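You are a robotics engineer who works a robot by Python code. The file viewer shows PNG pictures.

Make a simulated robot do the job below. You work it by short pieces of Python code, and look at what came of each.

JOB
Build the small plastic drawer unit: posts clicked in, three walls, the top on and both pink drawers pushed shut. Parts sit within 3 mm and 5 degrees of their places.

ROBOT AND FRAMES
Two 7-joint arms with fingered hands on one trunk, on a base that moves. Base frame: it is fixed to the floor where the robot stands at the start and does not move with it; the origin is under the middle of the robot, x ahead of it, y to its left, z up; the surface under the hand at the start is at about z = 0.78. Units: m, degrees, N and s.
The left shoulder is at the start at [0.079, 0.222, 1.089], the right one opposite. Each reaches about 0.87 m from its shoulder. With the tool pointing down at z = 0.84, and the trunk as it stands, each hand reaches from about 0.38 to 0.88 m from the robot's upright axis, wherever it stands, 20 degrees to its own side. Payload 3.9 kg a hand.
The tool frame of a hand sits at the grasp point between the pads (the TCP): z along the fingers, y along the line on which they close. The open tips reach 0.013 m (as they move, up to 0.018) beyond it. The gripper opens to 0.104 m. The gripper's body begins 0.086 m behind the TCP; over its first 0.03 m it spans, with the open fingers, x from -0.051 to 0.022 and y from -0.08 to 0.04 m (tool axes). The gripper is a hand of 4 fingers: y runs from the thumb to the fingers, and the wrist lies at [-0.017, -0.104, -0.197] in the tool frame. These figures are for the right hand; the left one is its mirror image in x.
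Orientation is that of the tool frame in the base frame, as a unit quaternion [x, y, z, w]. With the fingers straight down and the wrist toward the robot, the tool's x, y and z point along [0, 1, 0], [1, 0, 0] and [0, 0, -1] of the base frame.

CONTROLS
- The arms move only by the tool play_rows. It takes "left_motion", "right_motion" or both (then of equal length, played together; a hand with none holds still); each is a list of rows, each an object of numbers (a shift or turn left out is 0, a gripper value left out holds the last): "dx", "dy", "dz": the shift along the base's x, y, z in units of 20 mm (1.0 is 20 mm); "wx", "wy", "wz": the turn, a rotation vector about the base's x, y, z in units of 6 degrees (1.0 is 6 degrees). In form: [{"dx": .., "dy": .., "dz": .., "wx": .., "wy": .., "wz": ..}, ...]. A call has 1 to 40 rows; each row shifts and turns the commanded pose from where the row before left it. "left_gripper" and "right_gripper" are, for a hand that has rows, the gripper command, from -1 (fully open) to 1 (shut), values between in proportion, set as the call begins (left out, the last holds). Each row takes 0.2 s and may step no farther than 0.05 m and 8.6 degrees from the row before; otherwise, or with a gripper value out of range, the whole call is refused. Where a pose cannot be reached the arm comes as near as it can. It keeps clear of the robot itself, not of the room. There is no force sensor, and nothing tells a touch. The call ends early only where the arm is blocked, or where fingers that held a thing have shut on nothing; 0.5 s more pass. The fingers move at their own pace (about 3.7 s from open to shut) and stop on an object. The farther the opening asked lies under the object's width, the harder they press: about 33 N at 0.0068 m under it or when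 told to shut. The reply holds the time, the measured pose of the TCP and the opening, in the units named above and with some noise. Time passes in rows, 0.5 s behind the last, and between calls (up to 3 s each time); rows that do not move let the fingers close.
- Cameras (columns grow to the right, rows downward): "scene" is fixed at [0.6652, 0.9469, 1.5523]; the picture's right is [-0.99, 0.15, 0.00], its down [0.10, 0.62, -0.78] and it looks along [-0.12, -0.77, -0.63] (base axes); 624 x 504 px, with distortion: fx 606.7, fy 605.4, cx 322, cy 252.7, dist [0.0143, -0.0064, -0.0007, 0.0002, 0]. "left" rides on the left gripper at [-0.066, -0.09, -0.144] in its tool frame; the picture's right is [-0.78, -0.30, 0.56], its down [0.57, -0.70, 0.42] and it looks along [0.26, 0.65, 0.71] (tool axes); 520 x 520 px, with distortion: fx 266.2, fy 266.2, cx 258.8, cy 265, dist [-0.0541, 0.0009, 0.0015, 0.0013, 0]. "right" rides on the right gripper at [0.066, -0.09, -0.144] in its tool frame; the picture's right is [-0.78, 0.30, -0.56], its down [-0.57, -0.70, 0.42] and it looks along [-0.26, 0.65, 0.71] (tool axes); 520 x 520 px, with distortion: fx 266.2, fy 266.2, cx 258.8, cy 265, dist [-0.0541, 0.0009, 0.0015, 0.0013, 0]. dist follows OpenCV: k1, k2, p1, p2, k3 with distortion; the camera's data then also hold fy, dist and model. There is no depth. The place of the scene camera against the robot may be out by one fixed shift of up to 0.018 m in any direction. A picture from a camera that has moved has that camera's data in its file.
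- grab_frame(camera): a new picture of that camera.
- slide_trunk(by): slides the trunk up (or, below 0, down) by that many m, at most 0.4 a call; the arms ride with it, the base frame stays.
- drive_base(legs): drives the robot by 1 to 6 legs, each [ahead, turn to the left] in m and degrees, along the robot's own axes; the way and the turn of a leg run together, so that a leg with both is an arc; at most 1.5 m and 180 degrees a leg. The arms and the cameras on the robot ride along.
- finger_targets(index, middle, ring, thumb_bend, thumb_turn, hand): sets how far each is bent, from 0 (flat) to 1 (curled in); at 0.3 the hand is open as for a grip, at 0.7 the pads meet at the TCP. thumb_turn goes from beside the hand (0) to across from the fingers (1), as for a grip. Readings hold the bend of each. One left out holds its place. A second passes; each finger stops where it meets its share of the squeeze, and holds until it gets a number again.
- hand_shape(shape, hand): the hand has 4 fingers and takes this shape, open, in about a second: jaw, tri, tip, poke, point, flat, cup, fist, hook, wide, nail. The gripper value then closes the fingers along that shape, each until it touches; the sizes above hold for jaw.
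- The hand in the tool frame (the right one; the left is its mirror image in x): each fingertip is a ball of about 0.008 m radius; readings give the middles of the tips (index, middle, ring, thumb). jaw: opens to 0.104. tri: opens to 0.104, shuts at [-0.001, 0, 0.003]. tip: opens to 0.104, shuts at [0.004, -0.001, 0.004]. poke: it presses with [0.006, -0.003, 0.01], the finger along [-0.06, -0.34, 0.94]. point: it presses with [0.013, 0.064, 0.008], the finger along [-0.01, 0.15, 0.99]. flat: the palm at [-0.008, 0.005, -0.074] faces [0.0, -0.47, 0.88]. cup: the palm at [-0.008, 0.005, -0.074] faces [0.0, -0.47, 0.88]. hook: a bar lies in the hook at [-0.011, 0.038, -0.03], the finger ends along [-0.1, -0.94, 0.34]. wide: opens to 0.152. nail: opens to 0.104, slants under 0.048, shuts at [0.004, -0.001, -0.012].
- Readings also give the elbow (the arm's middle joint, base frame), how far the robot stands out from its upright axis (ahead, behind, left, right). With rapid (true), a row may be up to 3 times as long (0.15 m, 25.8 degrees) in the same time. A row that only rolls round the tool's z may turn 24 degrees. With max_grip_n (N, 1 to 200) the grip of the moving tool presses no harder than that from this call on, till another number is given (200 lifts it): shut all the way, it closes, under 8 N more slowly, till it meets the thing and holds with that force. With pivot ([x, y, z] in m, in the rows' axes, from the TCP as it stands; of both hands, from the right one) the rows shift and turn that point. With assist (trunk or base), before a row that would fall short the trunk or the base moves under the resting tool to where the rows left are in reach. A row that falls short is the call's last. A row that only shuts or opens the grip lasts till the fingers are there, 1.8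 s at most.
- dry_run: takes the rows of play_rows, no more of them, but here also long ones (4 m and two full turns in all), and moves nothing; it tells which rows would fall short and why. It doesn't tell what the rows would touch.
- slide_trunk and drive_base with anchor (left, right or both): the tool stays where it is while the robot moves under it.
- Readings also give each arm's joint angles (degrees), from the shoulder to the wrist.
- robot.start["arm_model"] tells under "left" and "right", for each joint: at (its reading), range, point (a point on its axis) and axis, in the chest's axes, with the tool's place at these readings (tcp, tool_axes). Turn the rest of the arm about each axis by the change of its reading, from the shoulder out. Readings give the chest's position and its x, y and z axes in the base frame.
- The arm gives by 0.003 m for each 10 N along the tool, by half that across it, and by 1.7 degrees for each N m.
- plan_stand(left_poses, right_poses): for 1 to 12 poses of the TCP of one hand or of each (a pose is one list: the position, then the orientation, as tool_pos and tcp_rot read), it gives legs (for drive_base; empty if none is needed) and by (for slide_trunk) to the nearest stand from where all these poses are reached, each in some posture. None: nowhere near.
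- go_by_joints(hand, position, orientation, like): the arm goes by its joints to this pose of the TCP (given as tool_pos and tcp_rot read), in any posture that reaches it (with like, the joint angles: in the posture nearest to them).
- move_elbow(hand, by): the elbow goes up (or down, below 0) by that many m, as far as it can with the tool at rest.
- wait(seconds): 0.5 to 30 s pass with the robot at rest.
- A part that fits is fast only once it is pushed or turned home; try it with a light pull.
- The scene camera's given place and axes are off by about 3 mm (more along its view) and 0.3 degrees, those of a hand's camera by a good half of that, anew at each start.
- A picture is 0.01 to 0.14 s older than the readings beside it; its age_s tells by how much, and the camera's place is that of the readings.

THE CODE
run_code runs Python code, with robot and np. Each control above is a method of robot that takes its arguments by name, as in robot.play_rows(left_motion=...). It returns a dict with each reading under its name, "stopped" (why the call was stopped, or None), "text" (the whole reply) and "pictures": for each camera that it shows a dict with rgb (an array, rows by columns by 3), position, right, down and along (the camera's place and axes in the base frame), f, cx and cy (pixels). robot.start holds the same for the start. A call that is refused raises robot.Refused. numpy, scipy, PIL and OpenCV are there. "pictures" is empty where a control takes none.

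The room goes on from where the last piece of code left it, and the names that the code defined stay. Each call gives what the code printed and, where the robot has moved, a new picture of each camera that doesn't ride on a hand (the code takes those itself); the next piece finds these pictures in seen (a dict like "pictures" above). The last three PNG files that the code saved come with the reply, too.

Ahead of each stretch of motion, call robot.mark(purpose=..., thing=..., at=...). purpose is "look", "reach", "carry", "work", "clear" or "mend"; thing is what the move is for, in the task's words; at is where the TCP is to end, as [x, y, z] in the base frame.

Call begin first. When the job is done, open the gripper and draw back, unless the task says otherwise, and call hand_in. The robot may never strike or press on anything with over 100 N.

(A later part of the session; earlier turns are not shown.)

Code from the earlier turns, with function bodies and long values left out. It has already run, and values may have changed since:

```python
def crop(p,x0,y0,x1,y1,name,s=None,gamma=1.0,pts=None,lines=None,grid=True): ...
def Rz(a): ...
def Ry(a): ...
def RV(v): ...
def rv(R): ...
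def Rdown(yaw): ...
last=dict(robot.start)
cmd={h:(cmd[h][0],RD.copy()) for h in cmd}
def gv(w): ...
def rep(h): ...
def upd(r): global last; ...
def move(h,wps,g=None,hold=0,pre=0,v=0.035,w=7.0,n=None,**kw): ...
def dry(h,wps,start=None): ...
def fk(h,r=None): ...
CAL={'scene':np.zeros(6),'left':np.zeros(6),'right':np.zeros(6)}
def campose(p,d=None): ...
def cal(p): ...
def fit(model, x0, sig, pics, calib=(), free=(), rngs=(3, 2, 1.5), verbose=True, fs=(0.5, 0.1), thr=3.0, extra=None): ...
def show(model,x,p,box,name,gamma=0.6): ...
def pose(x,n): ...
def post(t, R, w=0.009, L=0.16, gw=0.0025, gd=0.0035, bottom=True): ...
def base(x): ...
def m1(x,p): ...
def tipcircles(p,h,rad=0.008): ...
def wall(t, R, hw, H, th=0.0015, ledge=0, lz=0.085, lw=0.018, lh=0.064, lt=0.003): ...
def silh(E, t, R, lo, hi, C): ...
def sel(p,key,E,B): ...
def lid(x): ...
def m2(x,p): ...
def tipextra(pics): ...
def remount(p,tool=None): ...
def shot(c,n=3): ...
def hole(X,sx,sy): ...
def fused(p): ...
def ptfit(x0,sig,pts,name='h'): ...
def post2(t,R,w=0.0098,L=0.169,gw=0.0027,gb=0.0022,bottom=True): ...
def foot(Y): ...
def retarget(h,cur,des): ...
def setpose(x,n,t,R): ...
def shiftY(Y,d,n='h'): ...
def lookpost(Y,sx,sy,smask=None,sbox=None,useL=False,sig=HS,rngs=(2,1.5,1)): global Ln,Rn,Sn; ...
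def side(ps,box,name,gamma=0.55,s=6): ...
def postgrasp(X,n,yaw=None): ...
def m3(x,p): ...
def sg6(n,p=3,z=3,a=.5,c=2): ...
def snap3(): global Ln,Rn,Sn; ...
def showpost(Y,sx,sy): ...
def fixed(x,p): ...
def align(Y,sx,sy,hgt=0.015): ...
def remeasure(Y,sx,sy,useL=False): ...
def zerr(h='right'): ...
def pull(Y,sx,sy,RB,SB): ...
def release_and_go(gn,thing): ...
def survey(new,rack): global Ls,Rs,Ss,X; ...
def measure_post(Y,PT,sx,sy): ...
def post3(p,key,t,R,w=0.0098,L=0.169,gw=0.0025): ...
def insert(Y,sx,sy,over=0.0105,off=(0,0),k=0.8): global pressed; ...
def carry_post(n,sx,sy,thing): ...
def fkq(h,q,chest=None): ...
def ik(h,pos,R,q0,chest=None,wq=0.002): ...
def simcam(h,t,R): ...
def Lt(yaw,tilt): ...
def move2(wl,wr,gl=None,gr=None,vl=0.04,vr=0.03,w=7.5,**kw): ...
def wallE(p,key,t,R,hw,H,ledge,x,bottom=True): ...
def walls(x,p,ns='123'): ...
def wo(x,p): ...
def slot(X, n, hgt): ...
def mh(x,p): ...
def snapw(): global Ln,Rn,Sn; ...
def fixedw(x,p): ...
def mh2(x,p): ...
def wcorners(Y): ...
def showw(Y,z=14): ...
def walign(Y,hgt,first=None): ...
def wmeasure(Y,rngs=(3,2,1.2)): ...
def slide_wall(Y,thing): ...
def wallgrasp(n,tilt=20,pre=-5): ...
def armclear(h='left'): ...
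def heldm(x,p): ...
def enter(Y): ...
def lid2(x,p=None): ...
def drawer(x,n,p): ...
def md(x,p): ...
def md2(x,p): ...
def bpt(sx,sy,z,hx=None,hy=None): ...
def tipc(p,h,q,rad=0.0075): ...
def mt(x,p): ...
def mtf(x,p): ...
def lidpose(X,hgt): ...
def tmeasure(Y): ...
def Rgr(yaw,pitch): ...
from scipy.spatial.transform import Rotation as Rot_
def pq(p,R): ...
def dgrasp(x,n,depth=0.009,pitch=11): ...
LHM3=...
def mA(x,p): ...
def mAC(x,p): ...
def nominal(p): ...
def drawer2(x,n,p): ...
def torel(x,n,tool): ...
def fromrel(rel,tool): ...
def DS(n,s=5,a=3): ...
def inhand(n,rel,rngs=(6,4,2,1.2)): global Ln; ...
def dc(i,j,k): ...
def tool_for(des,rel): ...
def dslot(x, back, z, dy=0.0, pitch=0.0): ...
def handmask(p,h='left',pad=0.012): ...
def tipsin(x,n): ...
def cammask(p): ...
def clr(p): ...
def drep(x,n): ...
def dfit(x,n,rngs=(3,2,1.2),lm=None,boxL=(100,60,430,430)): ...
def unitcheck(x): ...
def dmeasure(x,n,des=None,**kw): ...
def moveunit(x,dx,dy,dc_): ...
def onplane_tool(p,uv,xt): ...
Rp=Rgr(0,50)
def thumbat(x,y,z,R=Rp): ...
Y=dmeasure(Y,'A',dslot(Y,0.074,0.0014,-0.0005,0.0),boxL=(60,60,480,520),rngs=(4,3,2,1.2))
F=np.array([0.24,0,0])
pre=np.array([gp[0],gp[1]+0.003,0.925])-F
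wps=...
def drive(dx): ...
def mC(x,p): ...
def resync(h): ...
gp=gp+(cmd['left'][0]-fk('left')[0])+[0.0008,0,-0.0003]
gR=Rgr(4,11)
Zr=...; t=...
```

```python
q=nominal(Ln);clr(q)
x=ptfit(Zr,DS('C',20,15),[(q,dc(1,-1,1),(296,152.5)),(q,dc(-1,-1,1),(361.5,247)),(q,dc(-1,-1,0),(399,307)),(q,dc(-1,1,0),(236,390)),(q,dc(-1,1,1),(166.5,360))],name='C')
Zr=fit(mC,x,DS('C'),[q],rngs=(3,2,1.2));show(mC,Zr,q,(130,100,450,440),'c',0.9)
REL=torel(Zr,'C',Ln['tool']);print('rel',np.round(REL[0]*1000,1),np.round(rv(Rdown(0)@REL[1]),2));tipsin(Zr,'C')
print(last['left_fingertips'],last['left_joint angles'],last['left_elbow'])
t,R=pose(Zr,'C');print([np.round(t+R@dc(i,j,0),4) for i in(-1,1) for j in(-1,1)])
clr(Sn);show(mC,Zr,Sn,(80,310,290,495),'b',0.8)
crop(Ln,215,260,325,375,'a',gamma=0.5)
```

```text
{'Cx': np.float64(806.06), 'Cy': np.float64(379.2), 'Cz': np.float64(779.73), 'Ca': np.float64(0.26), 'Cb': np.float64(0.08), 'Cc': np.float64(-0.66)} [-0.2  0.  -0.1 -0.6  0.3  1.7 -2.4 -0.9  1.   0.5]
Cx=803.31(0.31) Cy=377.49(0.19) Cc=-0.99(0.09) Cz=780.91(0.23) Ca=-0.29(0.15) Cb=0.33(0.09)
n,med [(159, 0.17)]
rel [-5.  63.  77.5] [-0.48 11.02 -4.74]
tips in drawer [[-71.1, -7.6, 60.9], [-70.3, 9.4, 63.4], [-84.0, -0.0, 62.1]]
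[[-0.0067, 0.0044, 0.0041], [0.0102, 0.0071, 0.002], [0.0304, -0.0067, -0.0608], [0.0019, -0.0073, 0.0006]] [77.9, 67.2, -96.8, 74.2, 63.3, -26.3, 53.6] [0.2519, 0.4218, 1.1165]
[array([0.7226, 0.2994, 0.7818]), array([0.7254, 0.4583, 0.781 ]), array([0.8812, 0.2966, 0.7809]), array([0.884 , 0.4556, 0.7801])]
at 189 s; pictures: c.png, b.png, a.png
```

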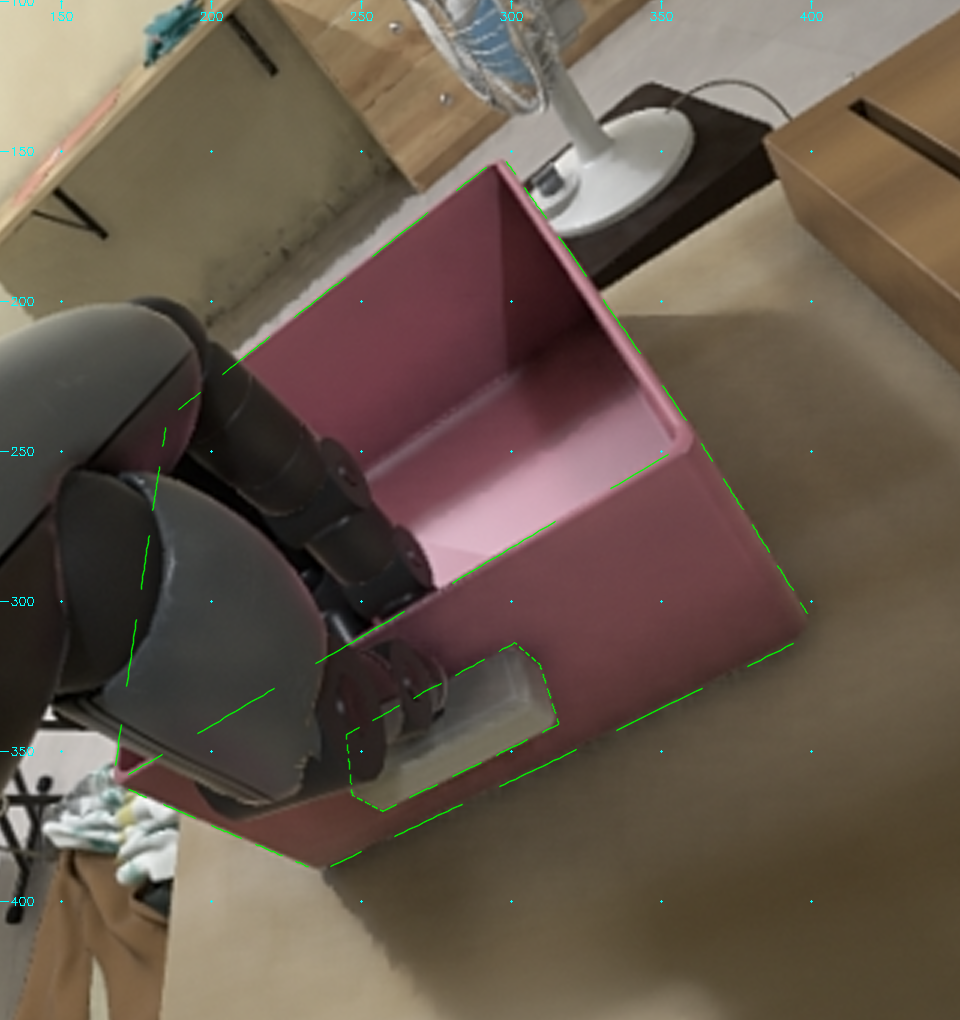

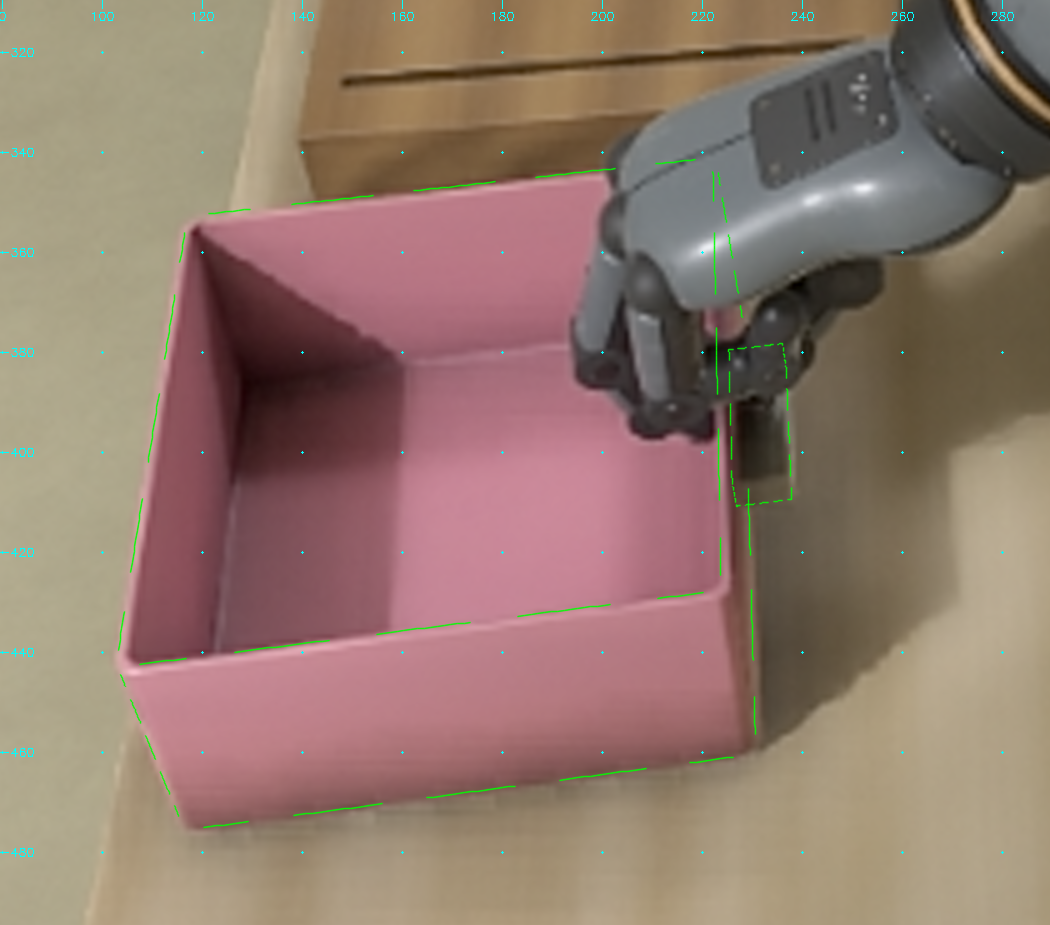

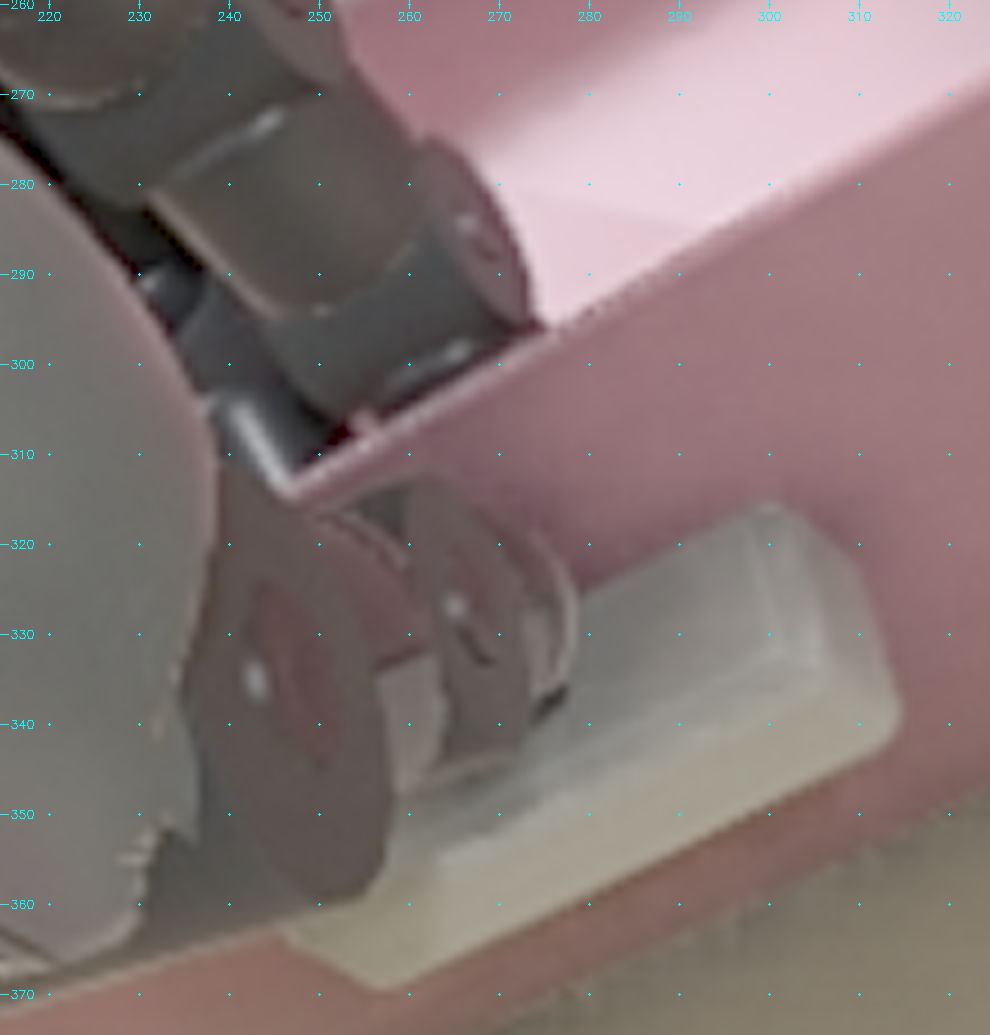

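```python
p,R=cmd['left']
wps=[(p+[-0.002,0.003,0.012],Rgr(4,17)),(p+[-0.02,0.028,0.04],Rgr(4,21))]
t=dry('left',wps);print(t[:40])
robot.mark(purpose='carry',thing='second pink drawer',at=[0.38,0.148,0.953])
move('left',wps,v=0.012,w=3)
print(last['left_fingertips'])
def sagged(rel,deg,yaw=0):
    piv=np.array([0.001,-0.001,0.003]);Q=rel[1]@Ry(deg)@Rz(yaw)@rel[1].T;return piv+Q@(rel[0]-piv),Q@rel[1]
REL0=REL
REL,Zr=inhand('C',sagged(REL0,10),rngs=(8,6,4,2,1.2));tipsin(Zr,'C')
```

```text
every row is in reach
left fingertips at
left t 191.3 pos [0.7099 0.4062 0.8876] err mm [ 2.6 -0.  -1.6] rot err [-0.22  0.2   0.25] open 0.001 bend [0.71, 0.71, 1.0, 0.68, 1.0] stopped None
[[-0.0067, 0.0044, 0.0041], [0.0104, 0.0069, 0.0031], [0.0301, -0.004, -0.0638], [0.0011, -0.0072, 0.0002]]
Cx=791.87(0.18) Cy=411.42(0.16) Cc=1.83(0.08) Cz=829.55(0.17) Ca=2.79(0.12) Cb=-4.39(0.07)
n,med [(195, 0.18)]
rel [ 1.  56.5 84.6] [ 2.34 16.23 -2.89]
tips in drawer [[-72.2, -7.9, 63.1], [-70.9, 9.4, 63.9], [-84.8, -0.6, 63.2]]
at 191 s; pictures: scene, c.png
```

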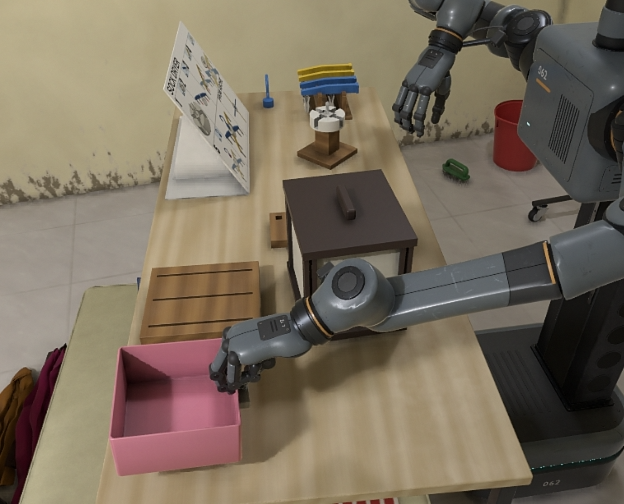

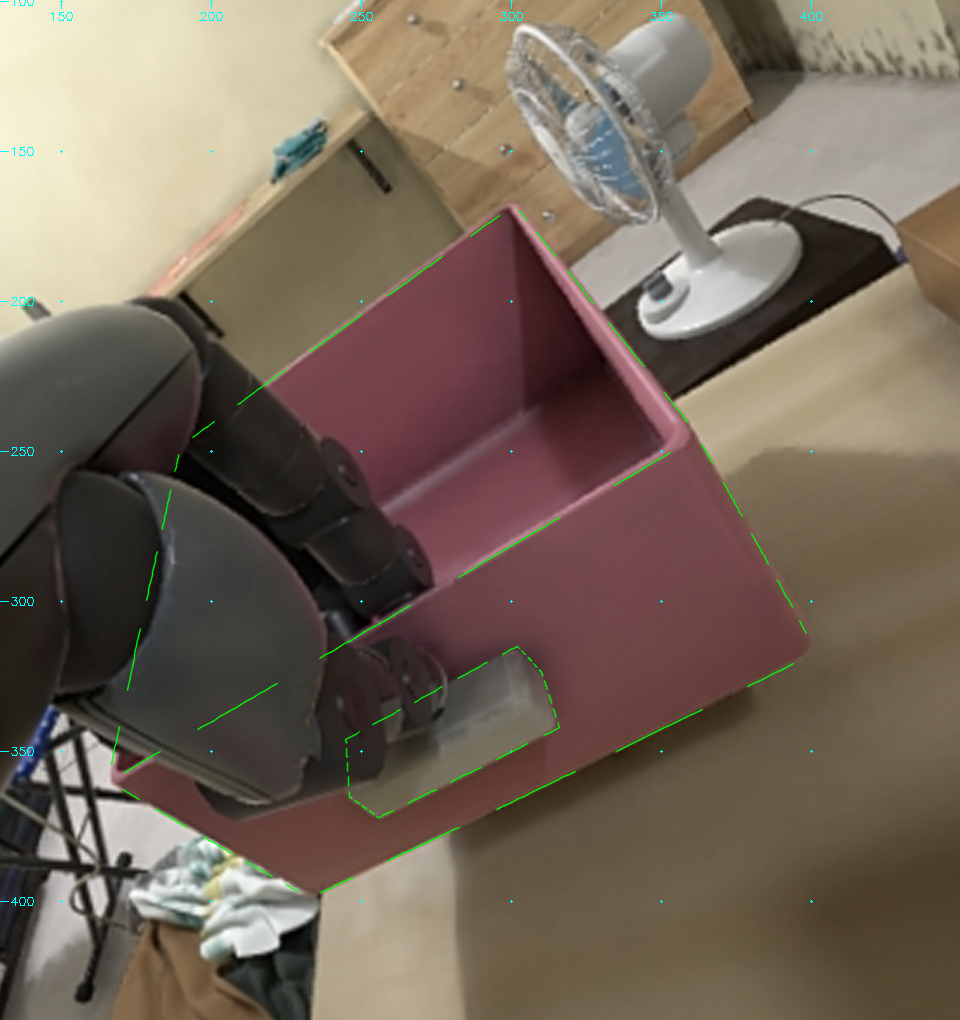

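```python
resync('left')
s=tool_for(dslot(Y,-0.104,0.089),REL);e=tool_for(dslot(Y,0.025,0.088),REL);print(s[0],e[0],rv(s[1]@Rdown(0).T))
tB,RB=pose(Y,'B');D_=np.array([0.30,0,0])
path=[([0.29,0.40,0.93],cmd['left'][1]),([0.232,0.35,0.95],s[1]),([0.232,0.22,0.955],s[1]),s,e,(e[0]+[0,0,0.033],Rgr(2,50)),(e[0]+[0.06,0,0.033],Rgr(2,50))]
t=dry('left',[(np.array(p)+D_,R) for p,R in path]);print(t)
if t.startswith('every'):
    drive(-0.30)
    REL,Zr=inhand('C',REL,rngs=(8,6,4,2,1.2));tipsin(Zr,'C');print(last['left_fingertips'])
```

```text
[0.2458 0.1406 0.9536] [0.3747 0.1457 0.9526] [ -2.0222 -16.2718   5.1102]
every row is in reach
left fingertips at the last pose, as now bent (base frame): [[0.741, 0.14, 0.986], [0.741, 0.158, 0.988], [0.682, 0.175, 1.023], [0.731, 0.147, 0.979]]
stopped None t 193.7 chest [-0.3407  0.0005  1.0876] dyaw 0.11459273111057404 [-0.3371, 0.0005, -0.2]
left t 193.7 pos [0.4139 0.4083 0.8891] err mm [0.2 0.4 1. ] rot err [-0.05 -0.09 -0.01] open 0.0013 bend [0.71, 0.71, 1.0, 0.68, 1.0] stopped None
right t 193.7 pos [ 0.0086 -0.0683  1.0063] err mm [3.7 2.  1.3] rot err [ 0.1  -0.05 -0.31] open 0.0458 bend [0.52, 0.52, 0.53, 0.53, 1.0] stopped None
Cx=495.07(0.19) Cy=415.04(0.18) Cc=2.48(0.10) Cz=829.90(0.15) Ca=1.43(0.14) Cb=-4.52(0.08)
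n,med [(169, 0.22)]
rel [ 0.  56.4 85.2] [ 0.97 16.23 -2.16]
tips in drawer [[-72.3, -7.8, 63.5], [-70.8, 9.3, 64.8], [-84.8, -0.5, 63.9]]
[[-0.0067, 0.0044, 0.0041], [0.0104, 0.0069, 0.0031], [0.0301, -0.004, -0.0638], [0.0011, -0.0072, 0.0002]]
at 194 s; pictures: scene, c.png
```

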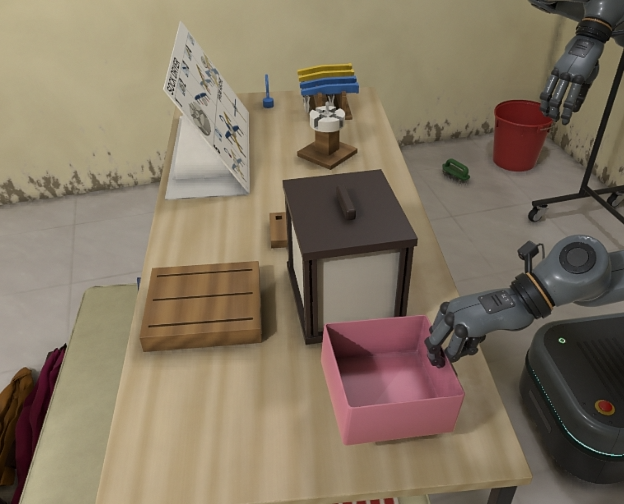

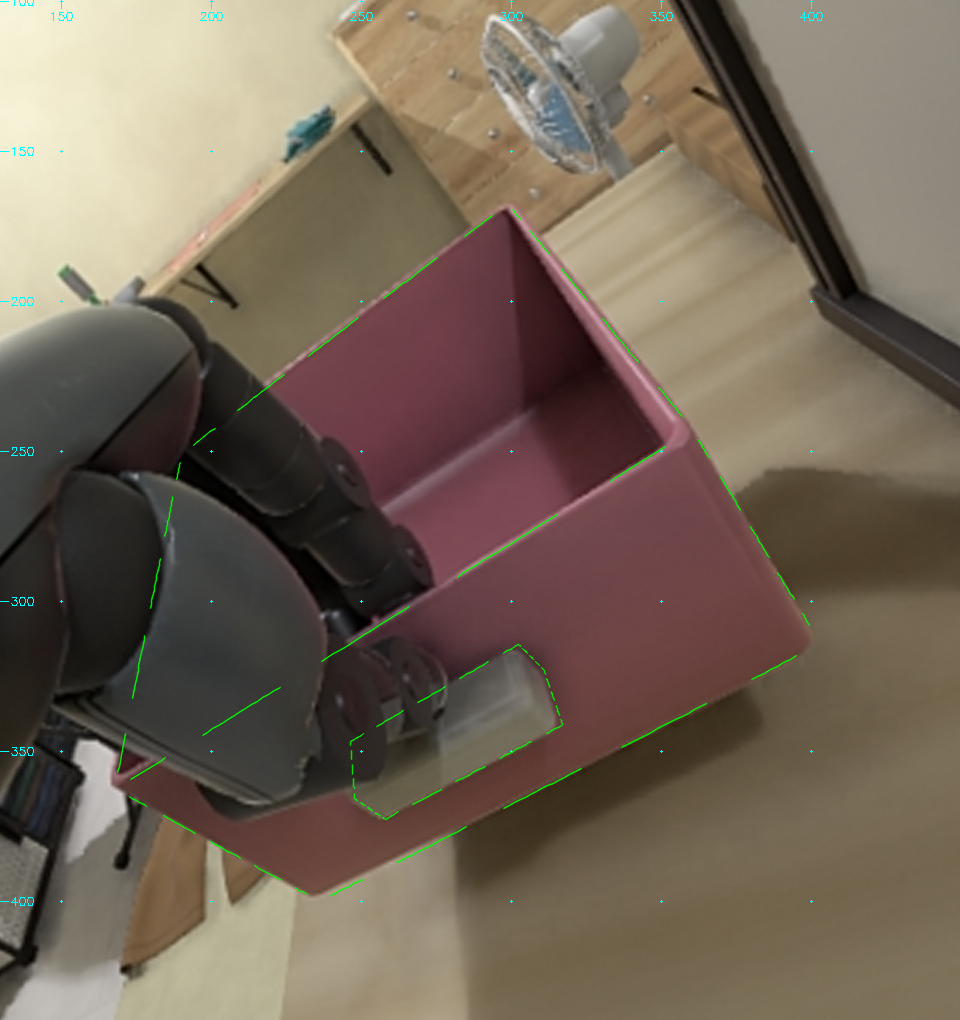

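```python
Y=dict(Y);ACT='CA'
des=dslot(Y,-0.103,0.0885);s=tool_for(des,REL)
wps=[([0.29,0.40,0.93],RV(0.5*rv(s[1]@cmd['left'][1].T))@cmd['left'][1]),([0.235,0.345,0.949],s[1]),([0.233,0.22,0.954],s[1]),s]
t=dry('left',wps);print(t[:40])
if t.startswith('every'):
    move('left',wps,v=0.03)
    print(last['left_joint angles'])
    REL,Zr=inhand('C',REL,rngs=(6,4,2,1.2));tipsin(Zr,'C')
    Ln['d']=-CAL['left'];Rn['d']=np.array([1.5,0,2,0.2,0,0.])
    unitcheck(Y)
    Y=dfit(Zr,'C',rngs=(4,3,2,1.2))
```

```text
every row is in reach
left fingertips at
left t 197.2 pos [0.2469 0.1405 0.9543] err mm [ 0.2 -0.2  0.6] rot err [ 0.18 -0.01 -0.04] open 0.0011 bend [0.71, 0.71, 1.0, 0.68, 1.0] stopped None
[80.8, 78.0, -84.3, 132.4, 34.9, -68.5, 94.4]
Cx=323.56(0.13) Cy=145.70(0.14) Cc=2.36(0.07) Cz=888.48(0.12) Ca=1.00(0.11) Cb=-0.23(0.06)
n,med [(203, 0.15)]
rel [ 1.  56.5 84. ] [ 1.84 15.89 -2.08]
tips in drawer [[-71.7, -7.7, 62.9], [-70.5, 9.7, 63.7], [-84.2, -0.3, 63.2]]
unit moved [ 0.04  0.   -0.03]
Cx=325.27(0.17) Cy=146.61(0.19) Cc=2.43(0.09) Cz=887.24(0.13) Ca=0.75(0.09) Cb=-0.20(0.07)
n,med [(463, 0.14), (895, 0.23), (353, 0.17)]
  d [-1.92 -2.9   0.93  0.17 -0.14 -0.12]
  d [ 3.52 -0.53  1.09  0.06  0.17  0.07]
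C centre [-181.5    1.6   88.1] rot [ 0.74 -0.23  0.2 ]
  backR [-101.9  -77.6   87.4] backL [-102.5   81.3   89.5] frontR [-260.5  -78.2   86.8] frontL [-261.1   80.8   88.8]
at 197 s; pictures: scene, a.png, b.png, c.png
```

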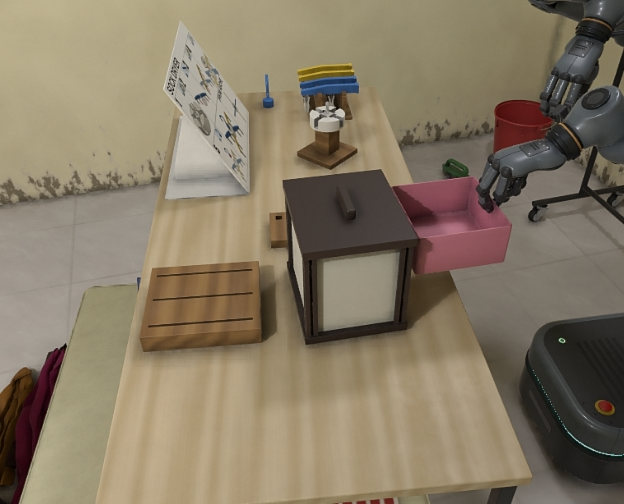

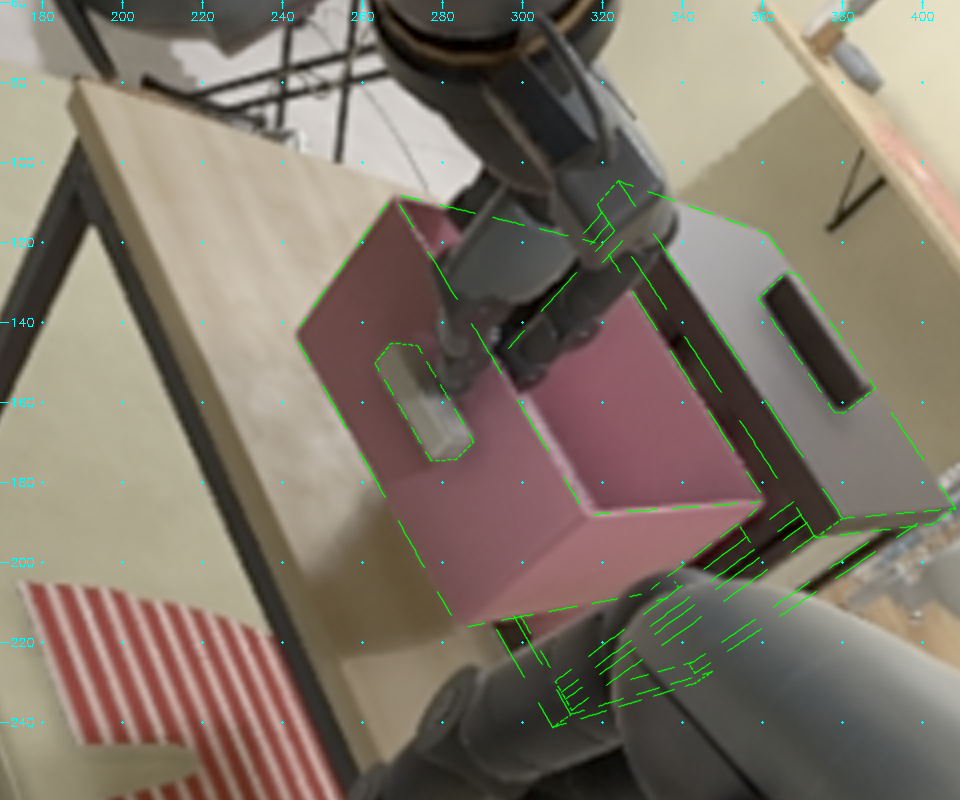

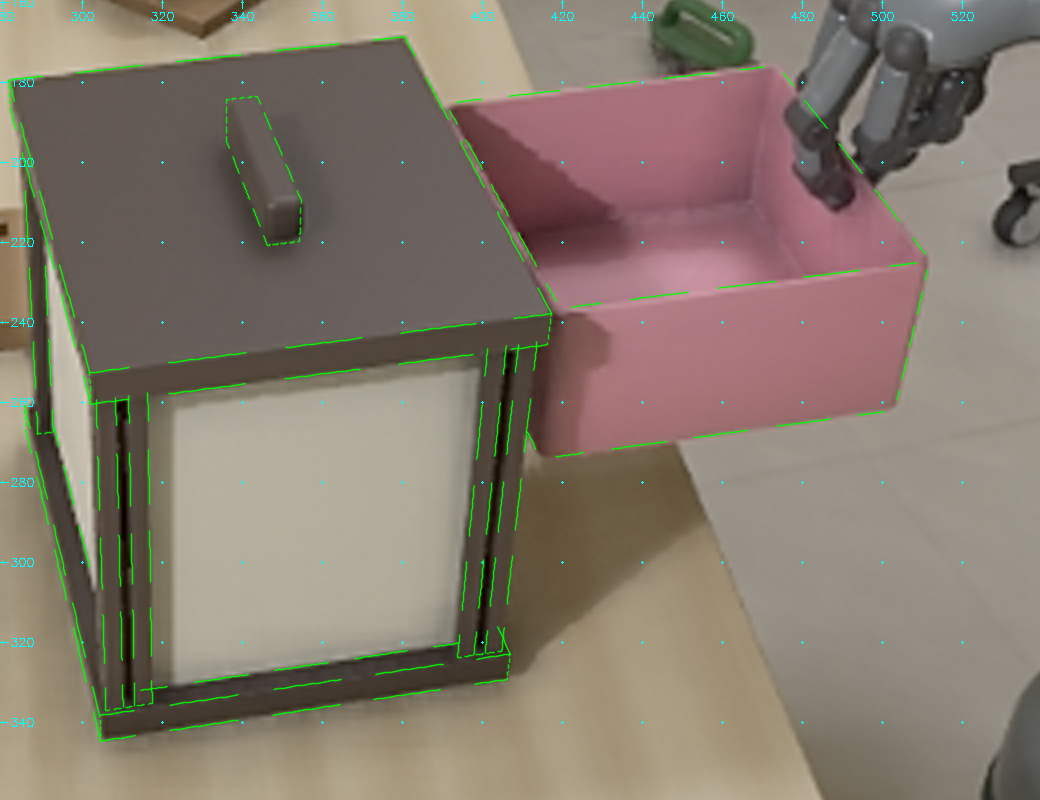

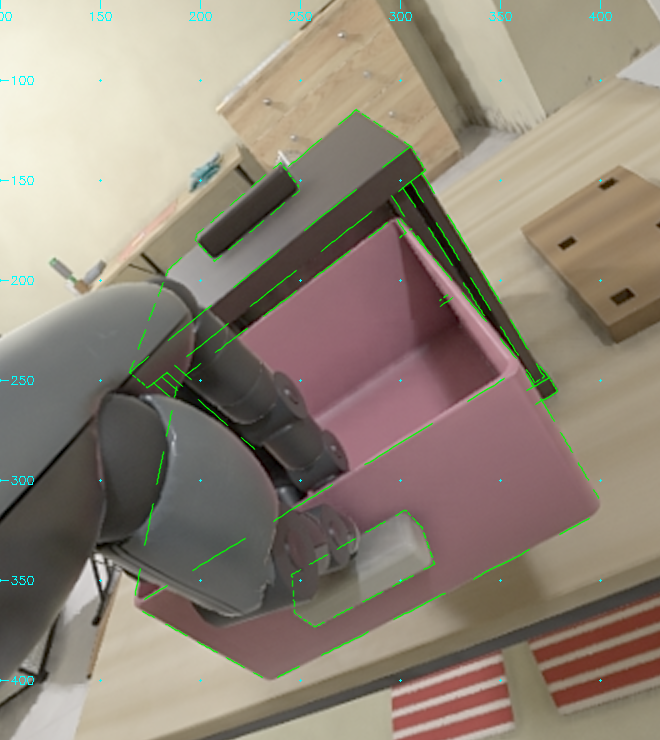

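```python
cur=pose(Y,'C');ds=[dslot(Y,-0.098,0.0885),dslot(Y,-0.083,0.089),dslot(Y,-0.074,0.0912)]
move('left',[retarget('left',cur,d) for d in ds],v=[0.004,0.007,0.007])
Y=dmeasure(Y,'C',ds[-1])
```

```text
left t 198.9 pos [0.2763 0.143  0.9564] err mm [ 1.1  1.6 -0.7] rot err [-0.04 -0.08  0.03] open 0.001 bend [0.71, 0.71, 1.0, 0.68, 1.0] stopped None
unit moved [-0.02 -0.   -0.02]
Cx=353.77(0.24) Cy=146.08(0.17) Cc=2.27(0.09) Cz=889.99(0.16) Ca=-0.28(0.10) Cb=-0.42(0.12)
n,med [(446, 0.15), (864, 0.22), (339, 0.16)]
  d [-2.11 -2.36  0.88  0.15 -0.24 -0.  ]
  d [ 2.84 -0.36  1.22  0.13  0.19  0.05]
C centre [-153.1   -0.1   90.9] rot [-0.29 -0.41  0.04]
  backR [-73.7 -79.5  91.9] backL [-73.8  79.5  91. ] frontR [-232.3  -79.6   90.7] frontL [-232.4   79.4   89.9]
at 199 s; pictures: scene, a.png, b.png, c.png
```

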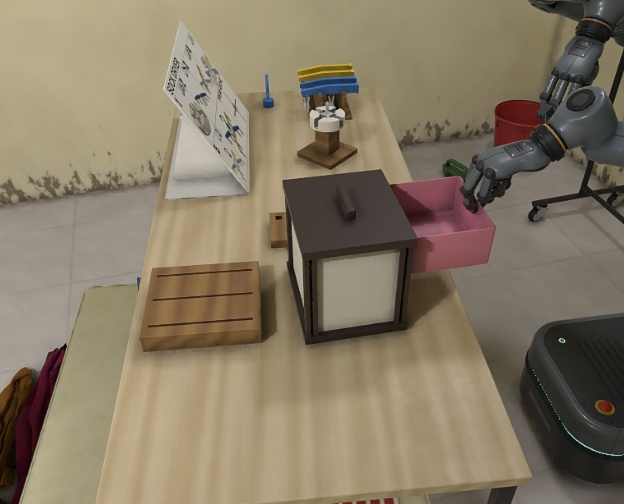

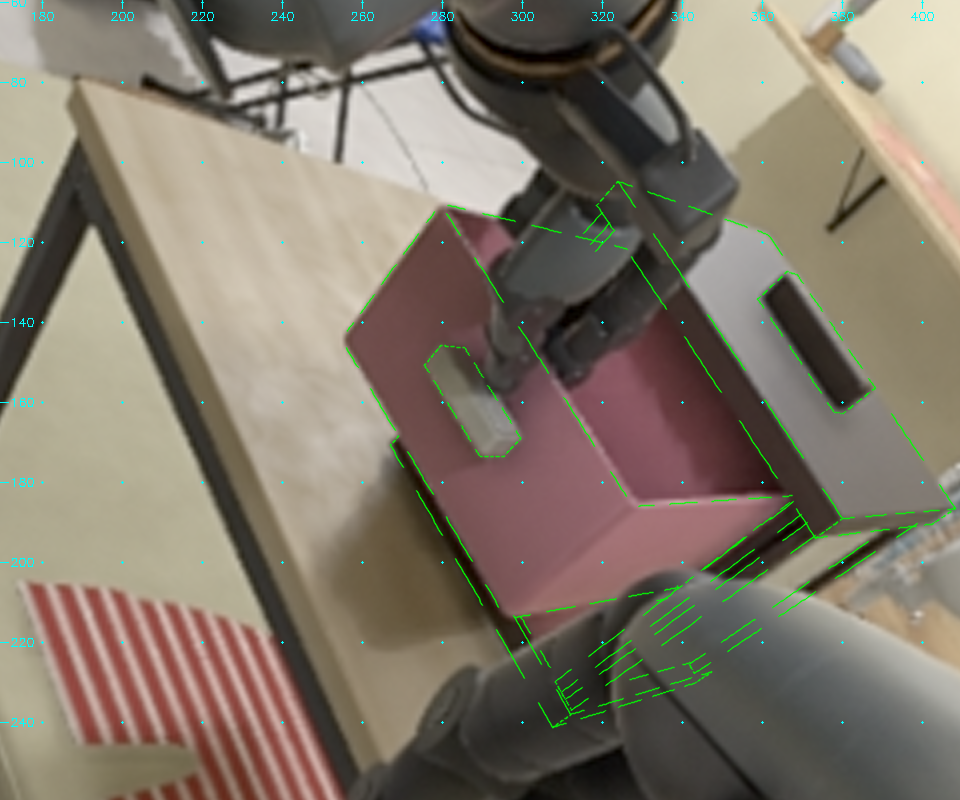

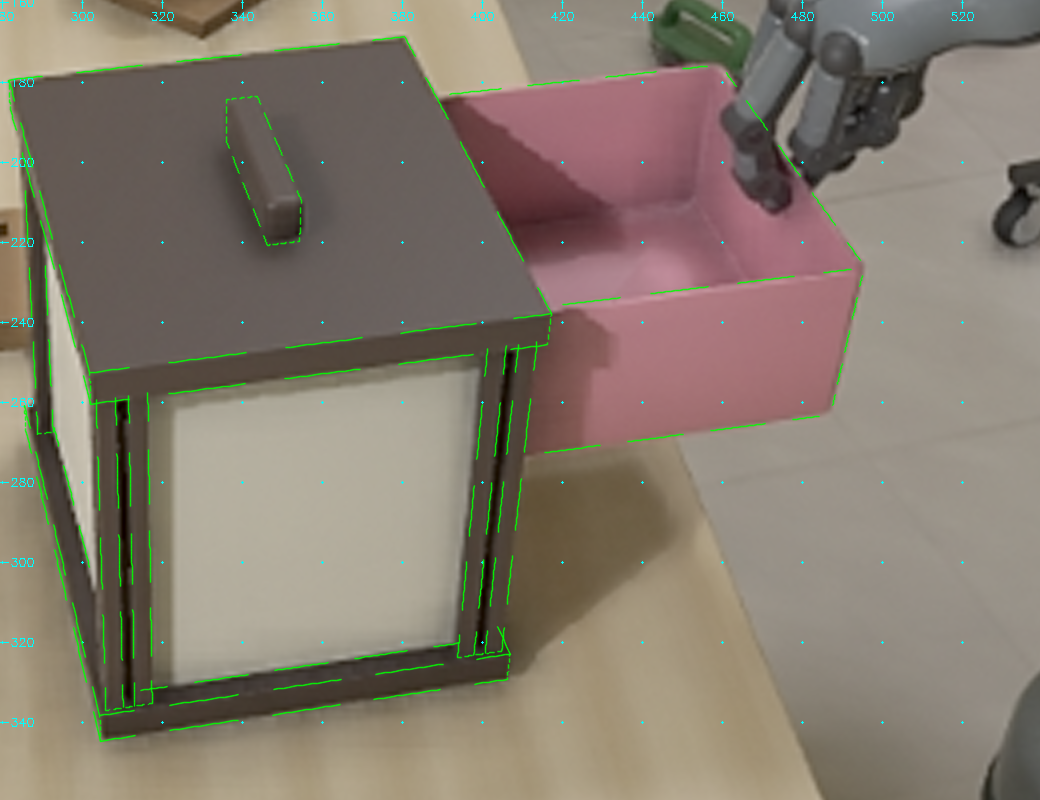

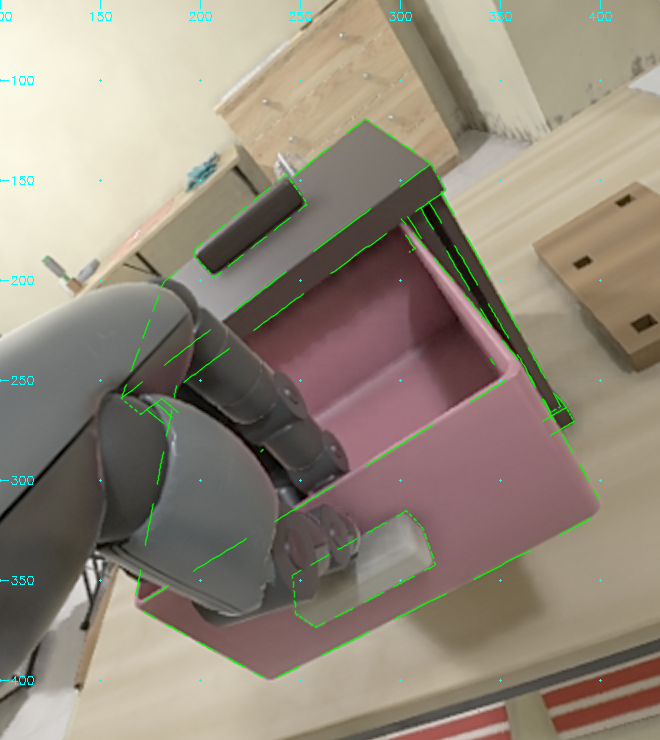

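```python
cur=pose(Y,'C');des=dslot(Y,-0.056,0.0912,0,-0.4)
move('left',[retarget('left',cur,des)],v=0.007)
Y=dmeasure(Y,'C',des)
crop(Sn,425,150,515,230,'a',gamma=0.6,pts=fk('left')[0]+np.array([[0.011,0.033,-0.024],[0.011,0.041,-0.083]])@fk('left')[1].T) 
crop(cal(Sn),425,150,515,230,'a',gamma=0.6,pts=fk('left')[0]+np.array([[0.011,0.033,-0.024],[0.011,0.043,-0.021],[0.011,0.041,-0.083]]+last['left_fingertips'])@fk('left')[1].T)
```

```text
left t 200.0 pos [0.2914 0.1431 0.956 ] err mm [-1.5  1.2 -0.8] rot err [-0.05  0.07  0.27] open 0.001 bend [0.71, 0.71, 1.0, 0.68, 1.0] stopped None
unit moved [-0.02  0.   -0.02]
Cx=369.88(0.22) Cy=147.06(0.17) Cc=2.32(0.09) Cz=890.12(0.16) Ca=-0.34(0.09) Cb=0.11(0.12)
n,med [(443, 0.14), (852, 0.22), (322, 0.2)]
  d [-1.53 -2.23  0.76  0.15 -0.14 -0.1 ]
  d [ 3.59 -0.7   1.88  0.11  0.23 -0.01]
C centre [-136.9    0.3   91. ] rot [-0.33  0.12  0.09]
  backR [-57.5 -79.1  91.3] backL [-57.8  79.9  90.4] frontR [-216.1  -79.3   91.7] frontL [-216.4   79.7   90.7]
at 200 s; pictures: scene, b.png, c.png, a.png
```

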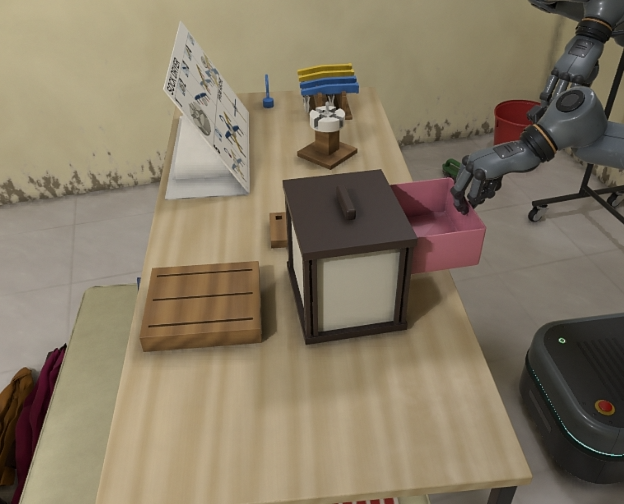

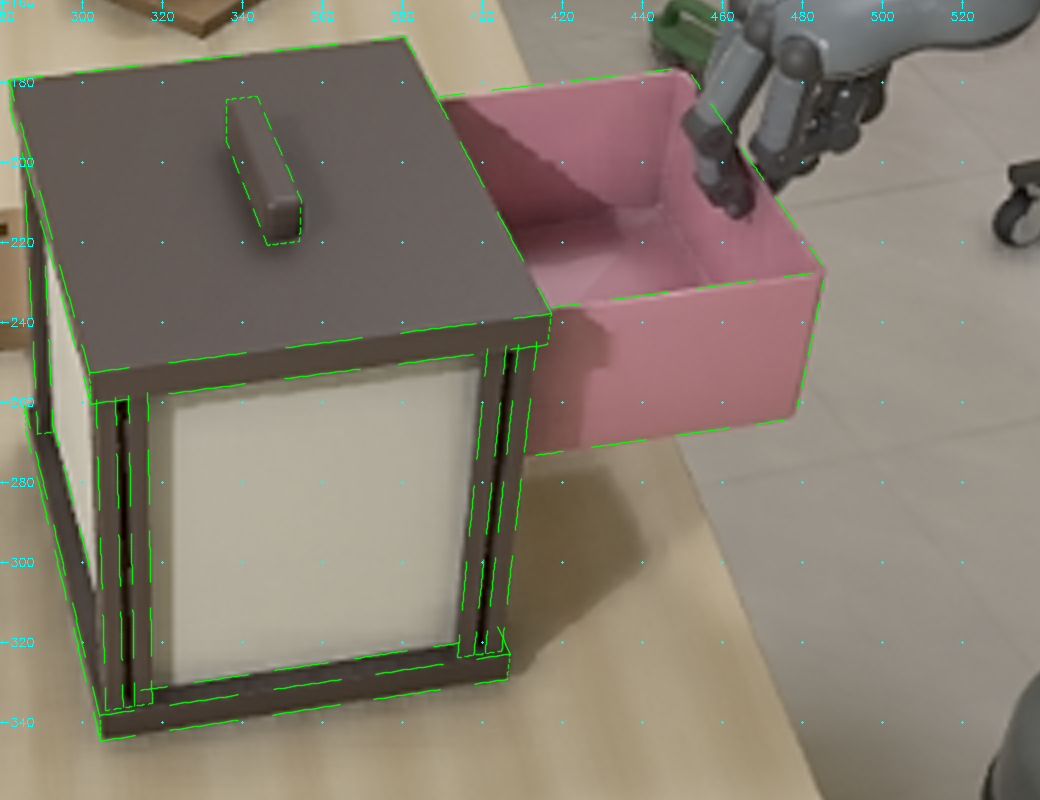

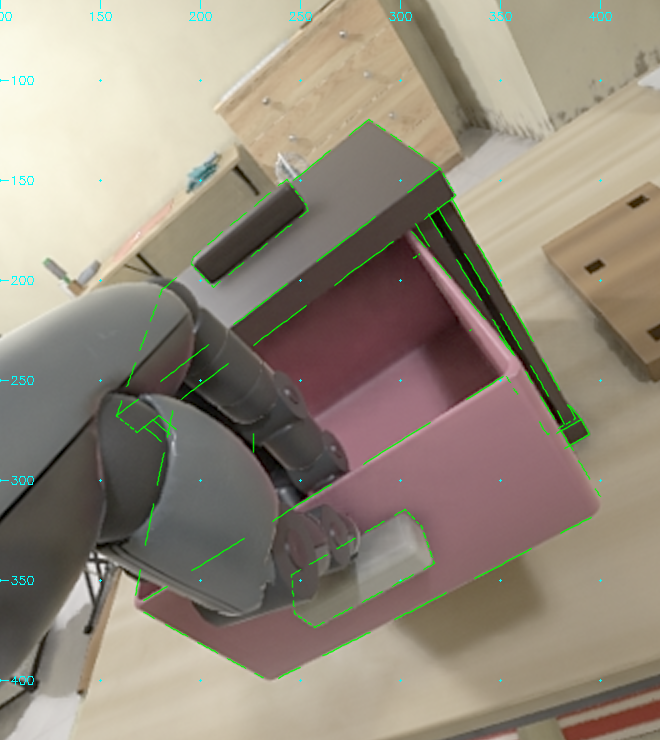

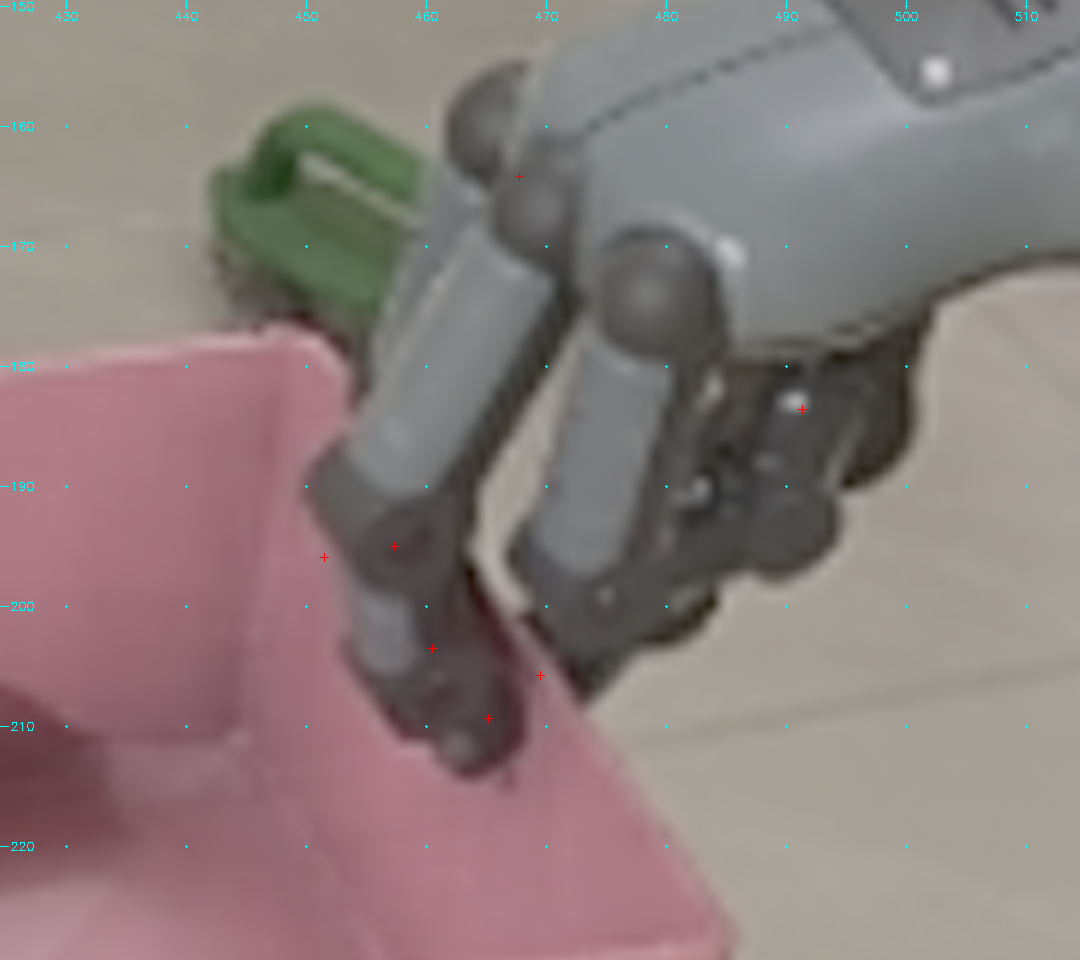

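```python
print('ring PIP',onplane_tool(Sn,np.array([473,198.5]),0.033))
cur=pose(Y,'C');d1=dslot(Y,-0.04,0.0878,-0.0002,0.2);des=dslot(Y,0.0265,0.0875,-0.0002,0.15)
tg=retarget('left',cur,des)
robot.mark(purpose='work',thing='second pink drawer',at=[float(v) for v in tg[0]])
move('left',[retarget('left',cur,d1),tg],v=0.015)
Y=dmeasure(Y,'C',des,boxL=(100,40,450,430))
print(last['left_fingertips'],last['left_joint angles']);print('TCP cmd in unit',RB.T@(cmd['left'][0]-tB),rv(cmd['left'][1]@Rdown(0).T))
```

```text
ring PIP (array([ 33. ,  18. , -33.9]), array([ 5.5, 34.5, 36.5]))
left t 202.0 pos [0.3771 0.1454 0.9527] err mm [ 0.   1.  -0.9] rot err [ 0.37 -0.02  0.3 ] open 0.0014 bend [0.71, 0.71, 1.0, 0.68, 1.0] stopped None
unit moved [ 0.02 -0.   -0.02]
Cx=454.88(0.16) Cy=148.70(0.21) Cc=1.76(0.11) Cz=886.88(0.25) Ca=-0.32(0.12) Cb=-0.11(0.13)
n,med [(585, 0.17), (760, 0.21), (366, 0.2)]
  d [ 0.19 -2.74  0.32  0.17 -0.04 -0.17]
  d [ 3.03 -0.6   2.54  0.32 -0.    0.02]
C centre [-51.9  -1.4  87.8] rot [-0.32 -0.1  -0.47]
  backR [ 26.7 -81.5  88.4] backL [28.  77.4 87.5] frontR [-131.9  -80.2   88.1] frontL [-130.6   78.7   87.2]
[[-0.0074, 0.0057, 0.0029], [0.0113, 0.0056, 0.002], [0.0301, -0.004, -0.0638], [0.0011, -0.0072, 0.0002]] [83.0, 62.7, -84.1, 102.4, 41.2, -58.0, 82.6]
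TCP cmd in unit [-0.1299 -0.0027  0.1545] [ -0.8125 -15.9832   4.0627]
at 202 s; pictures: scene, a.png, b.png, c.png
```

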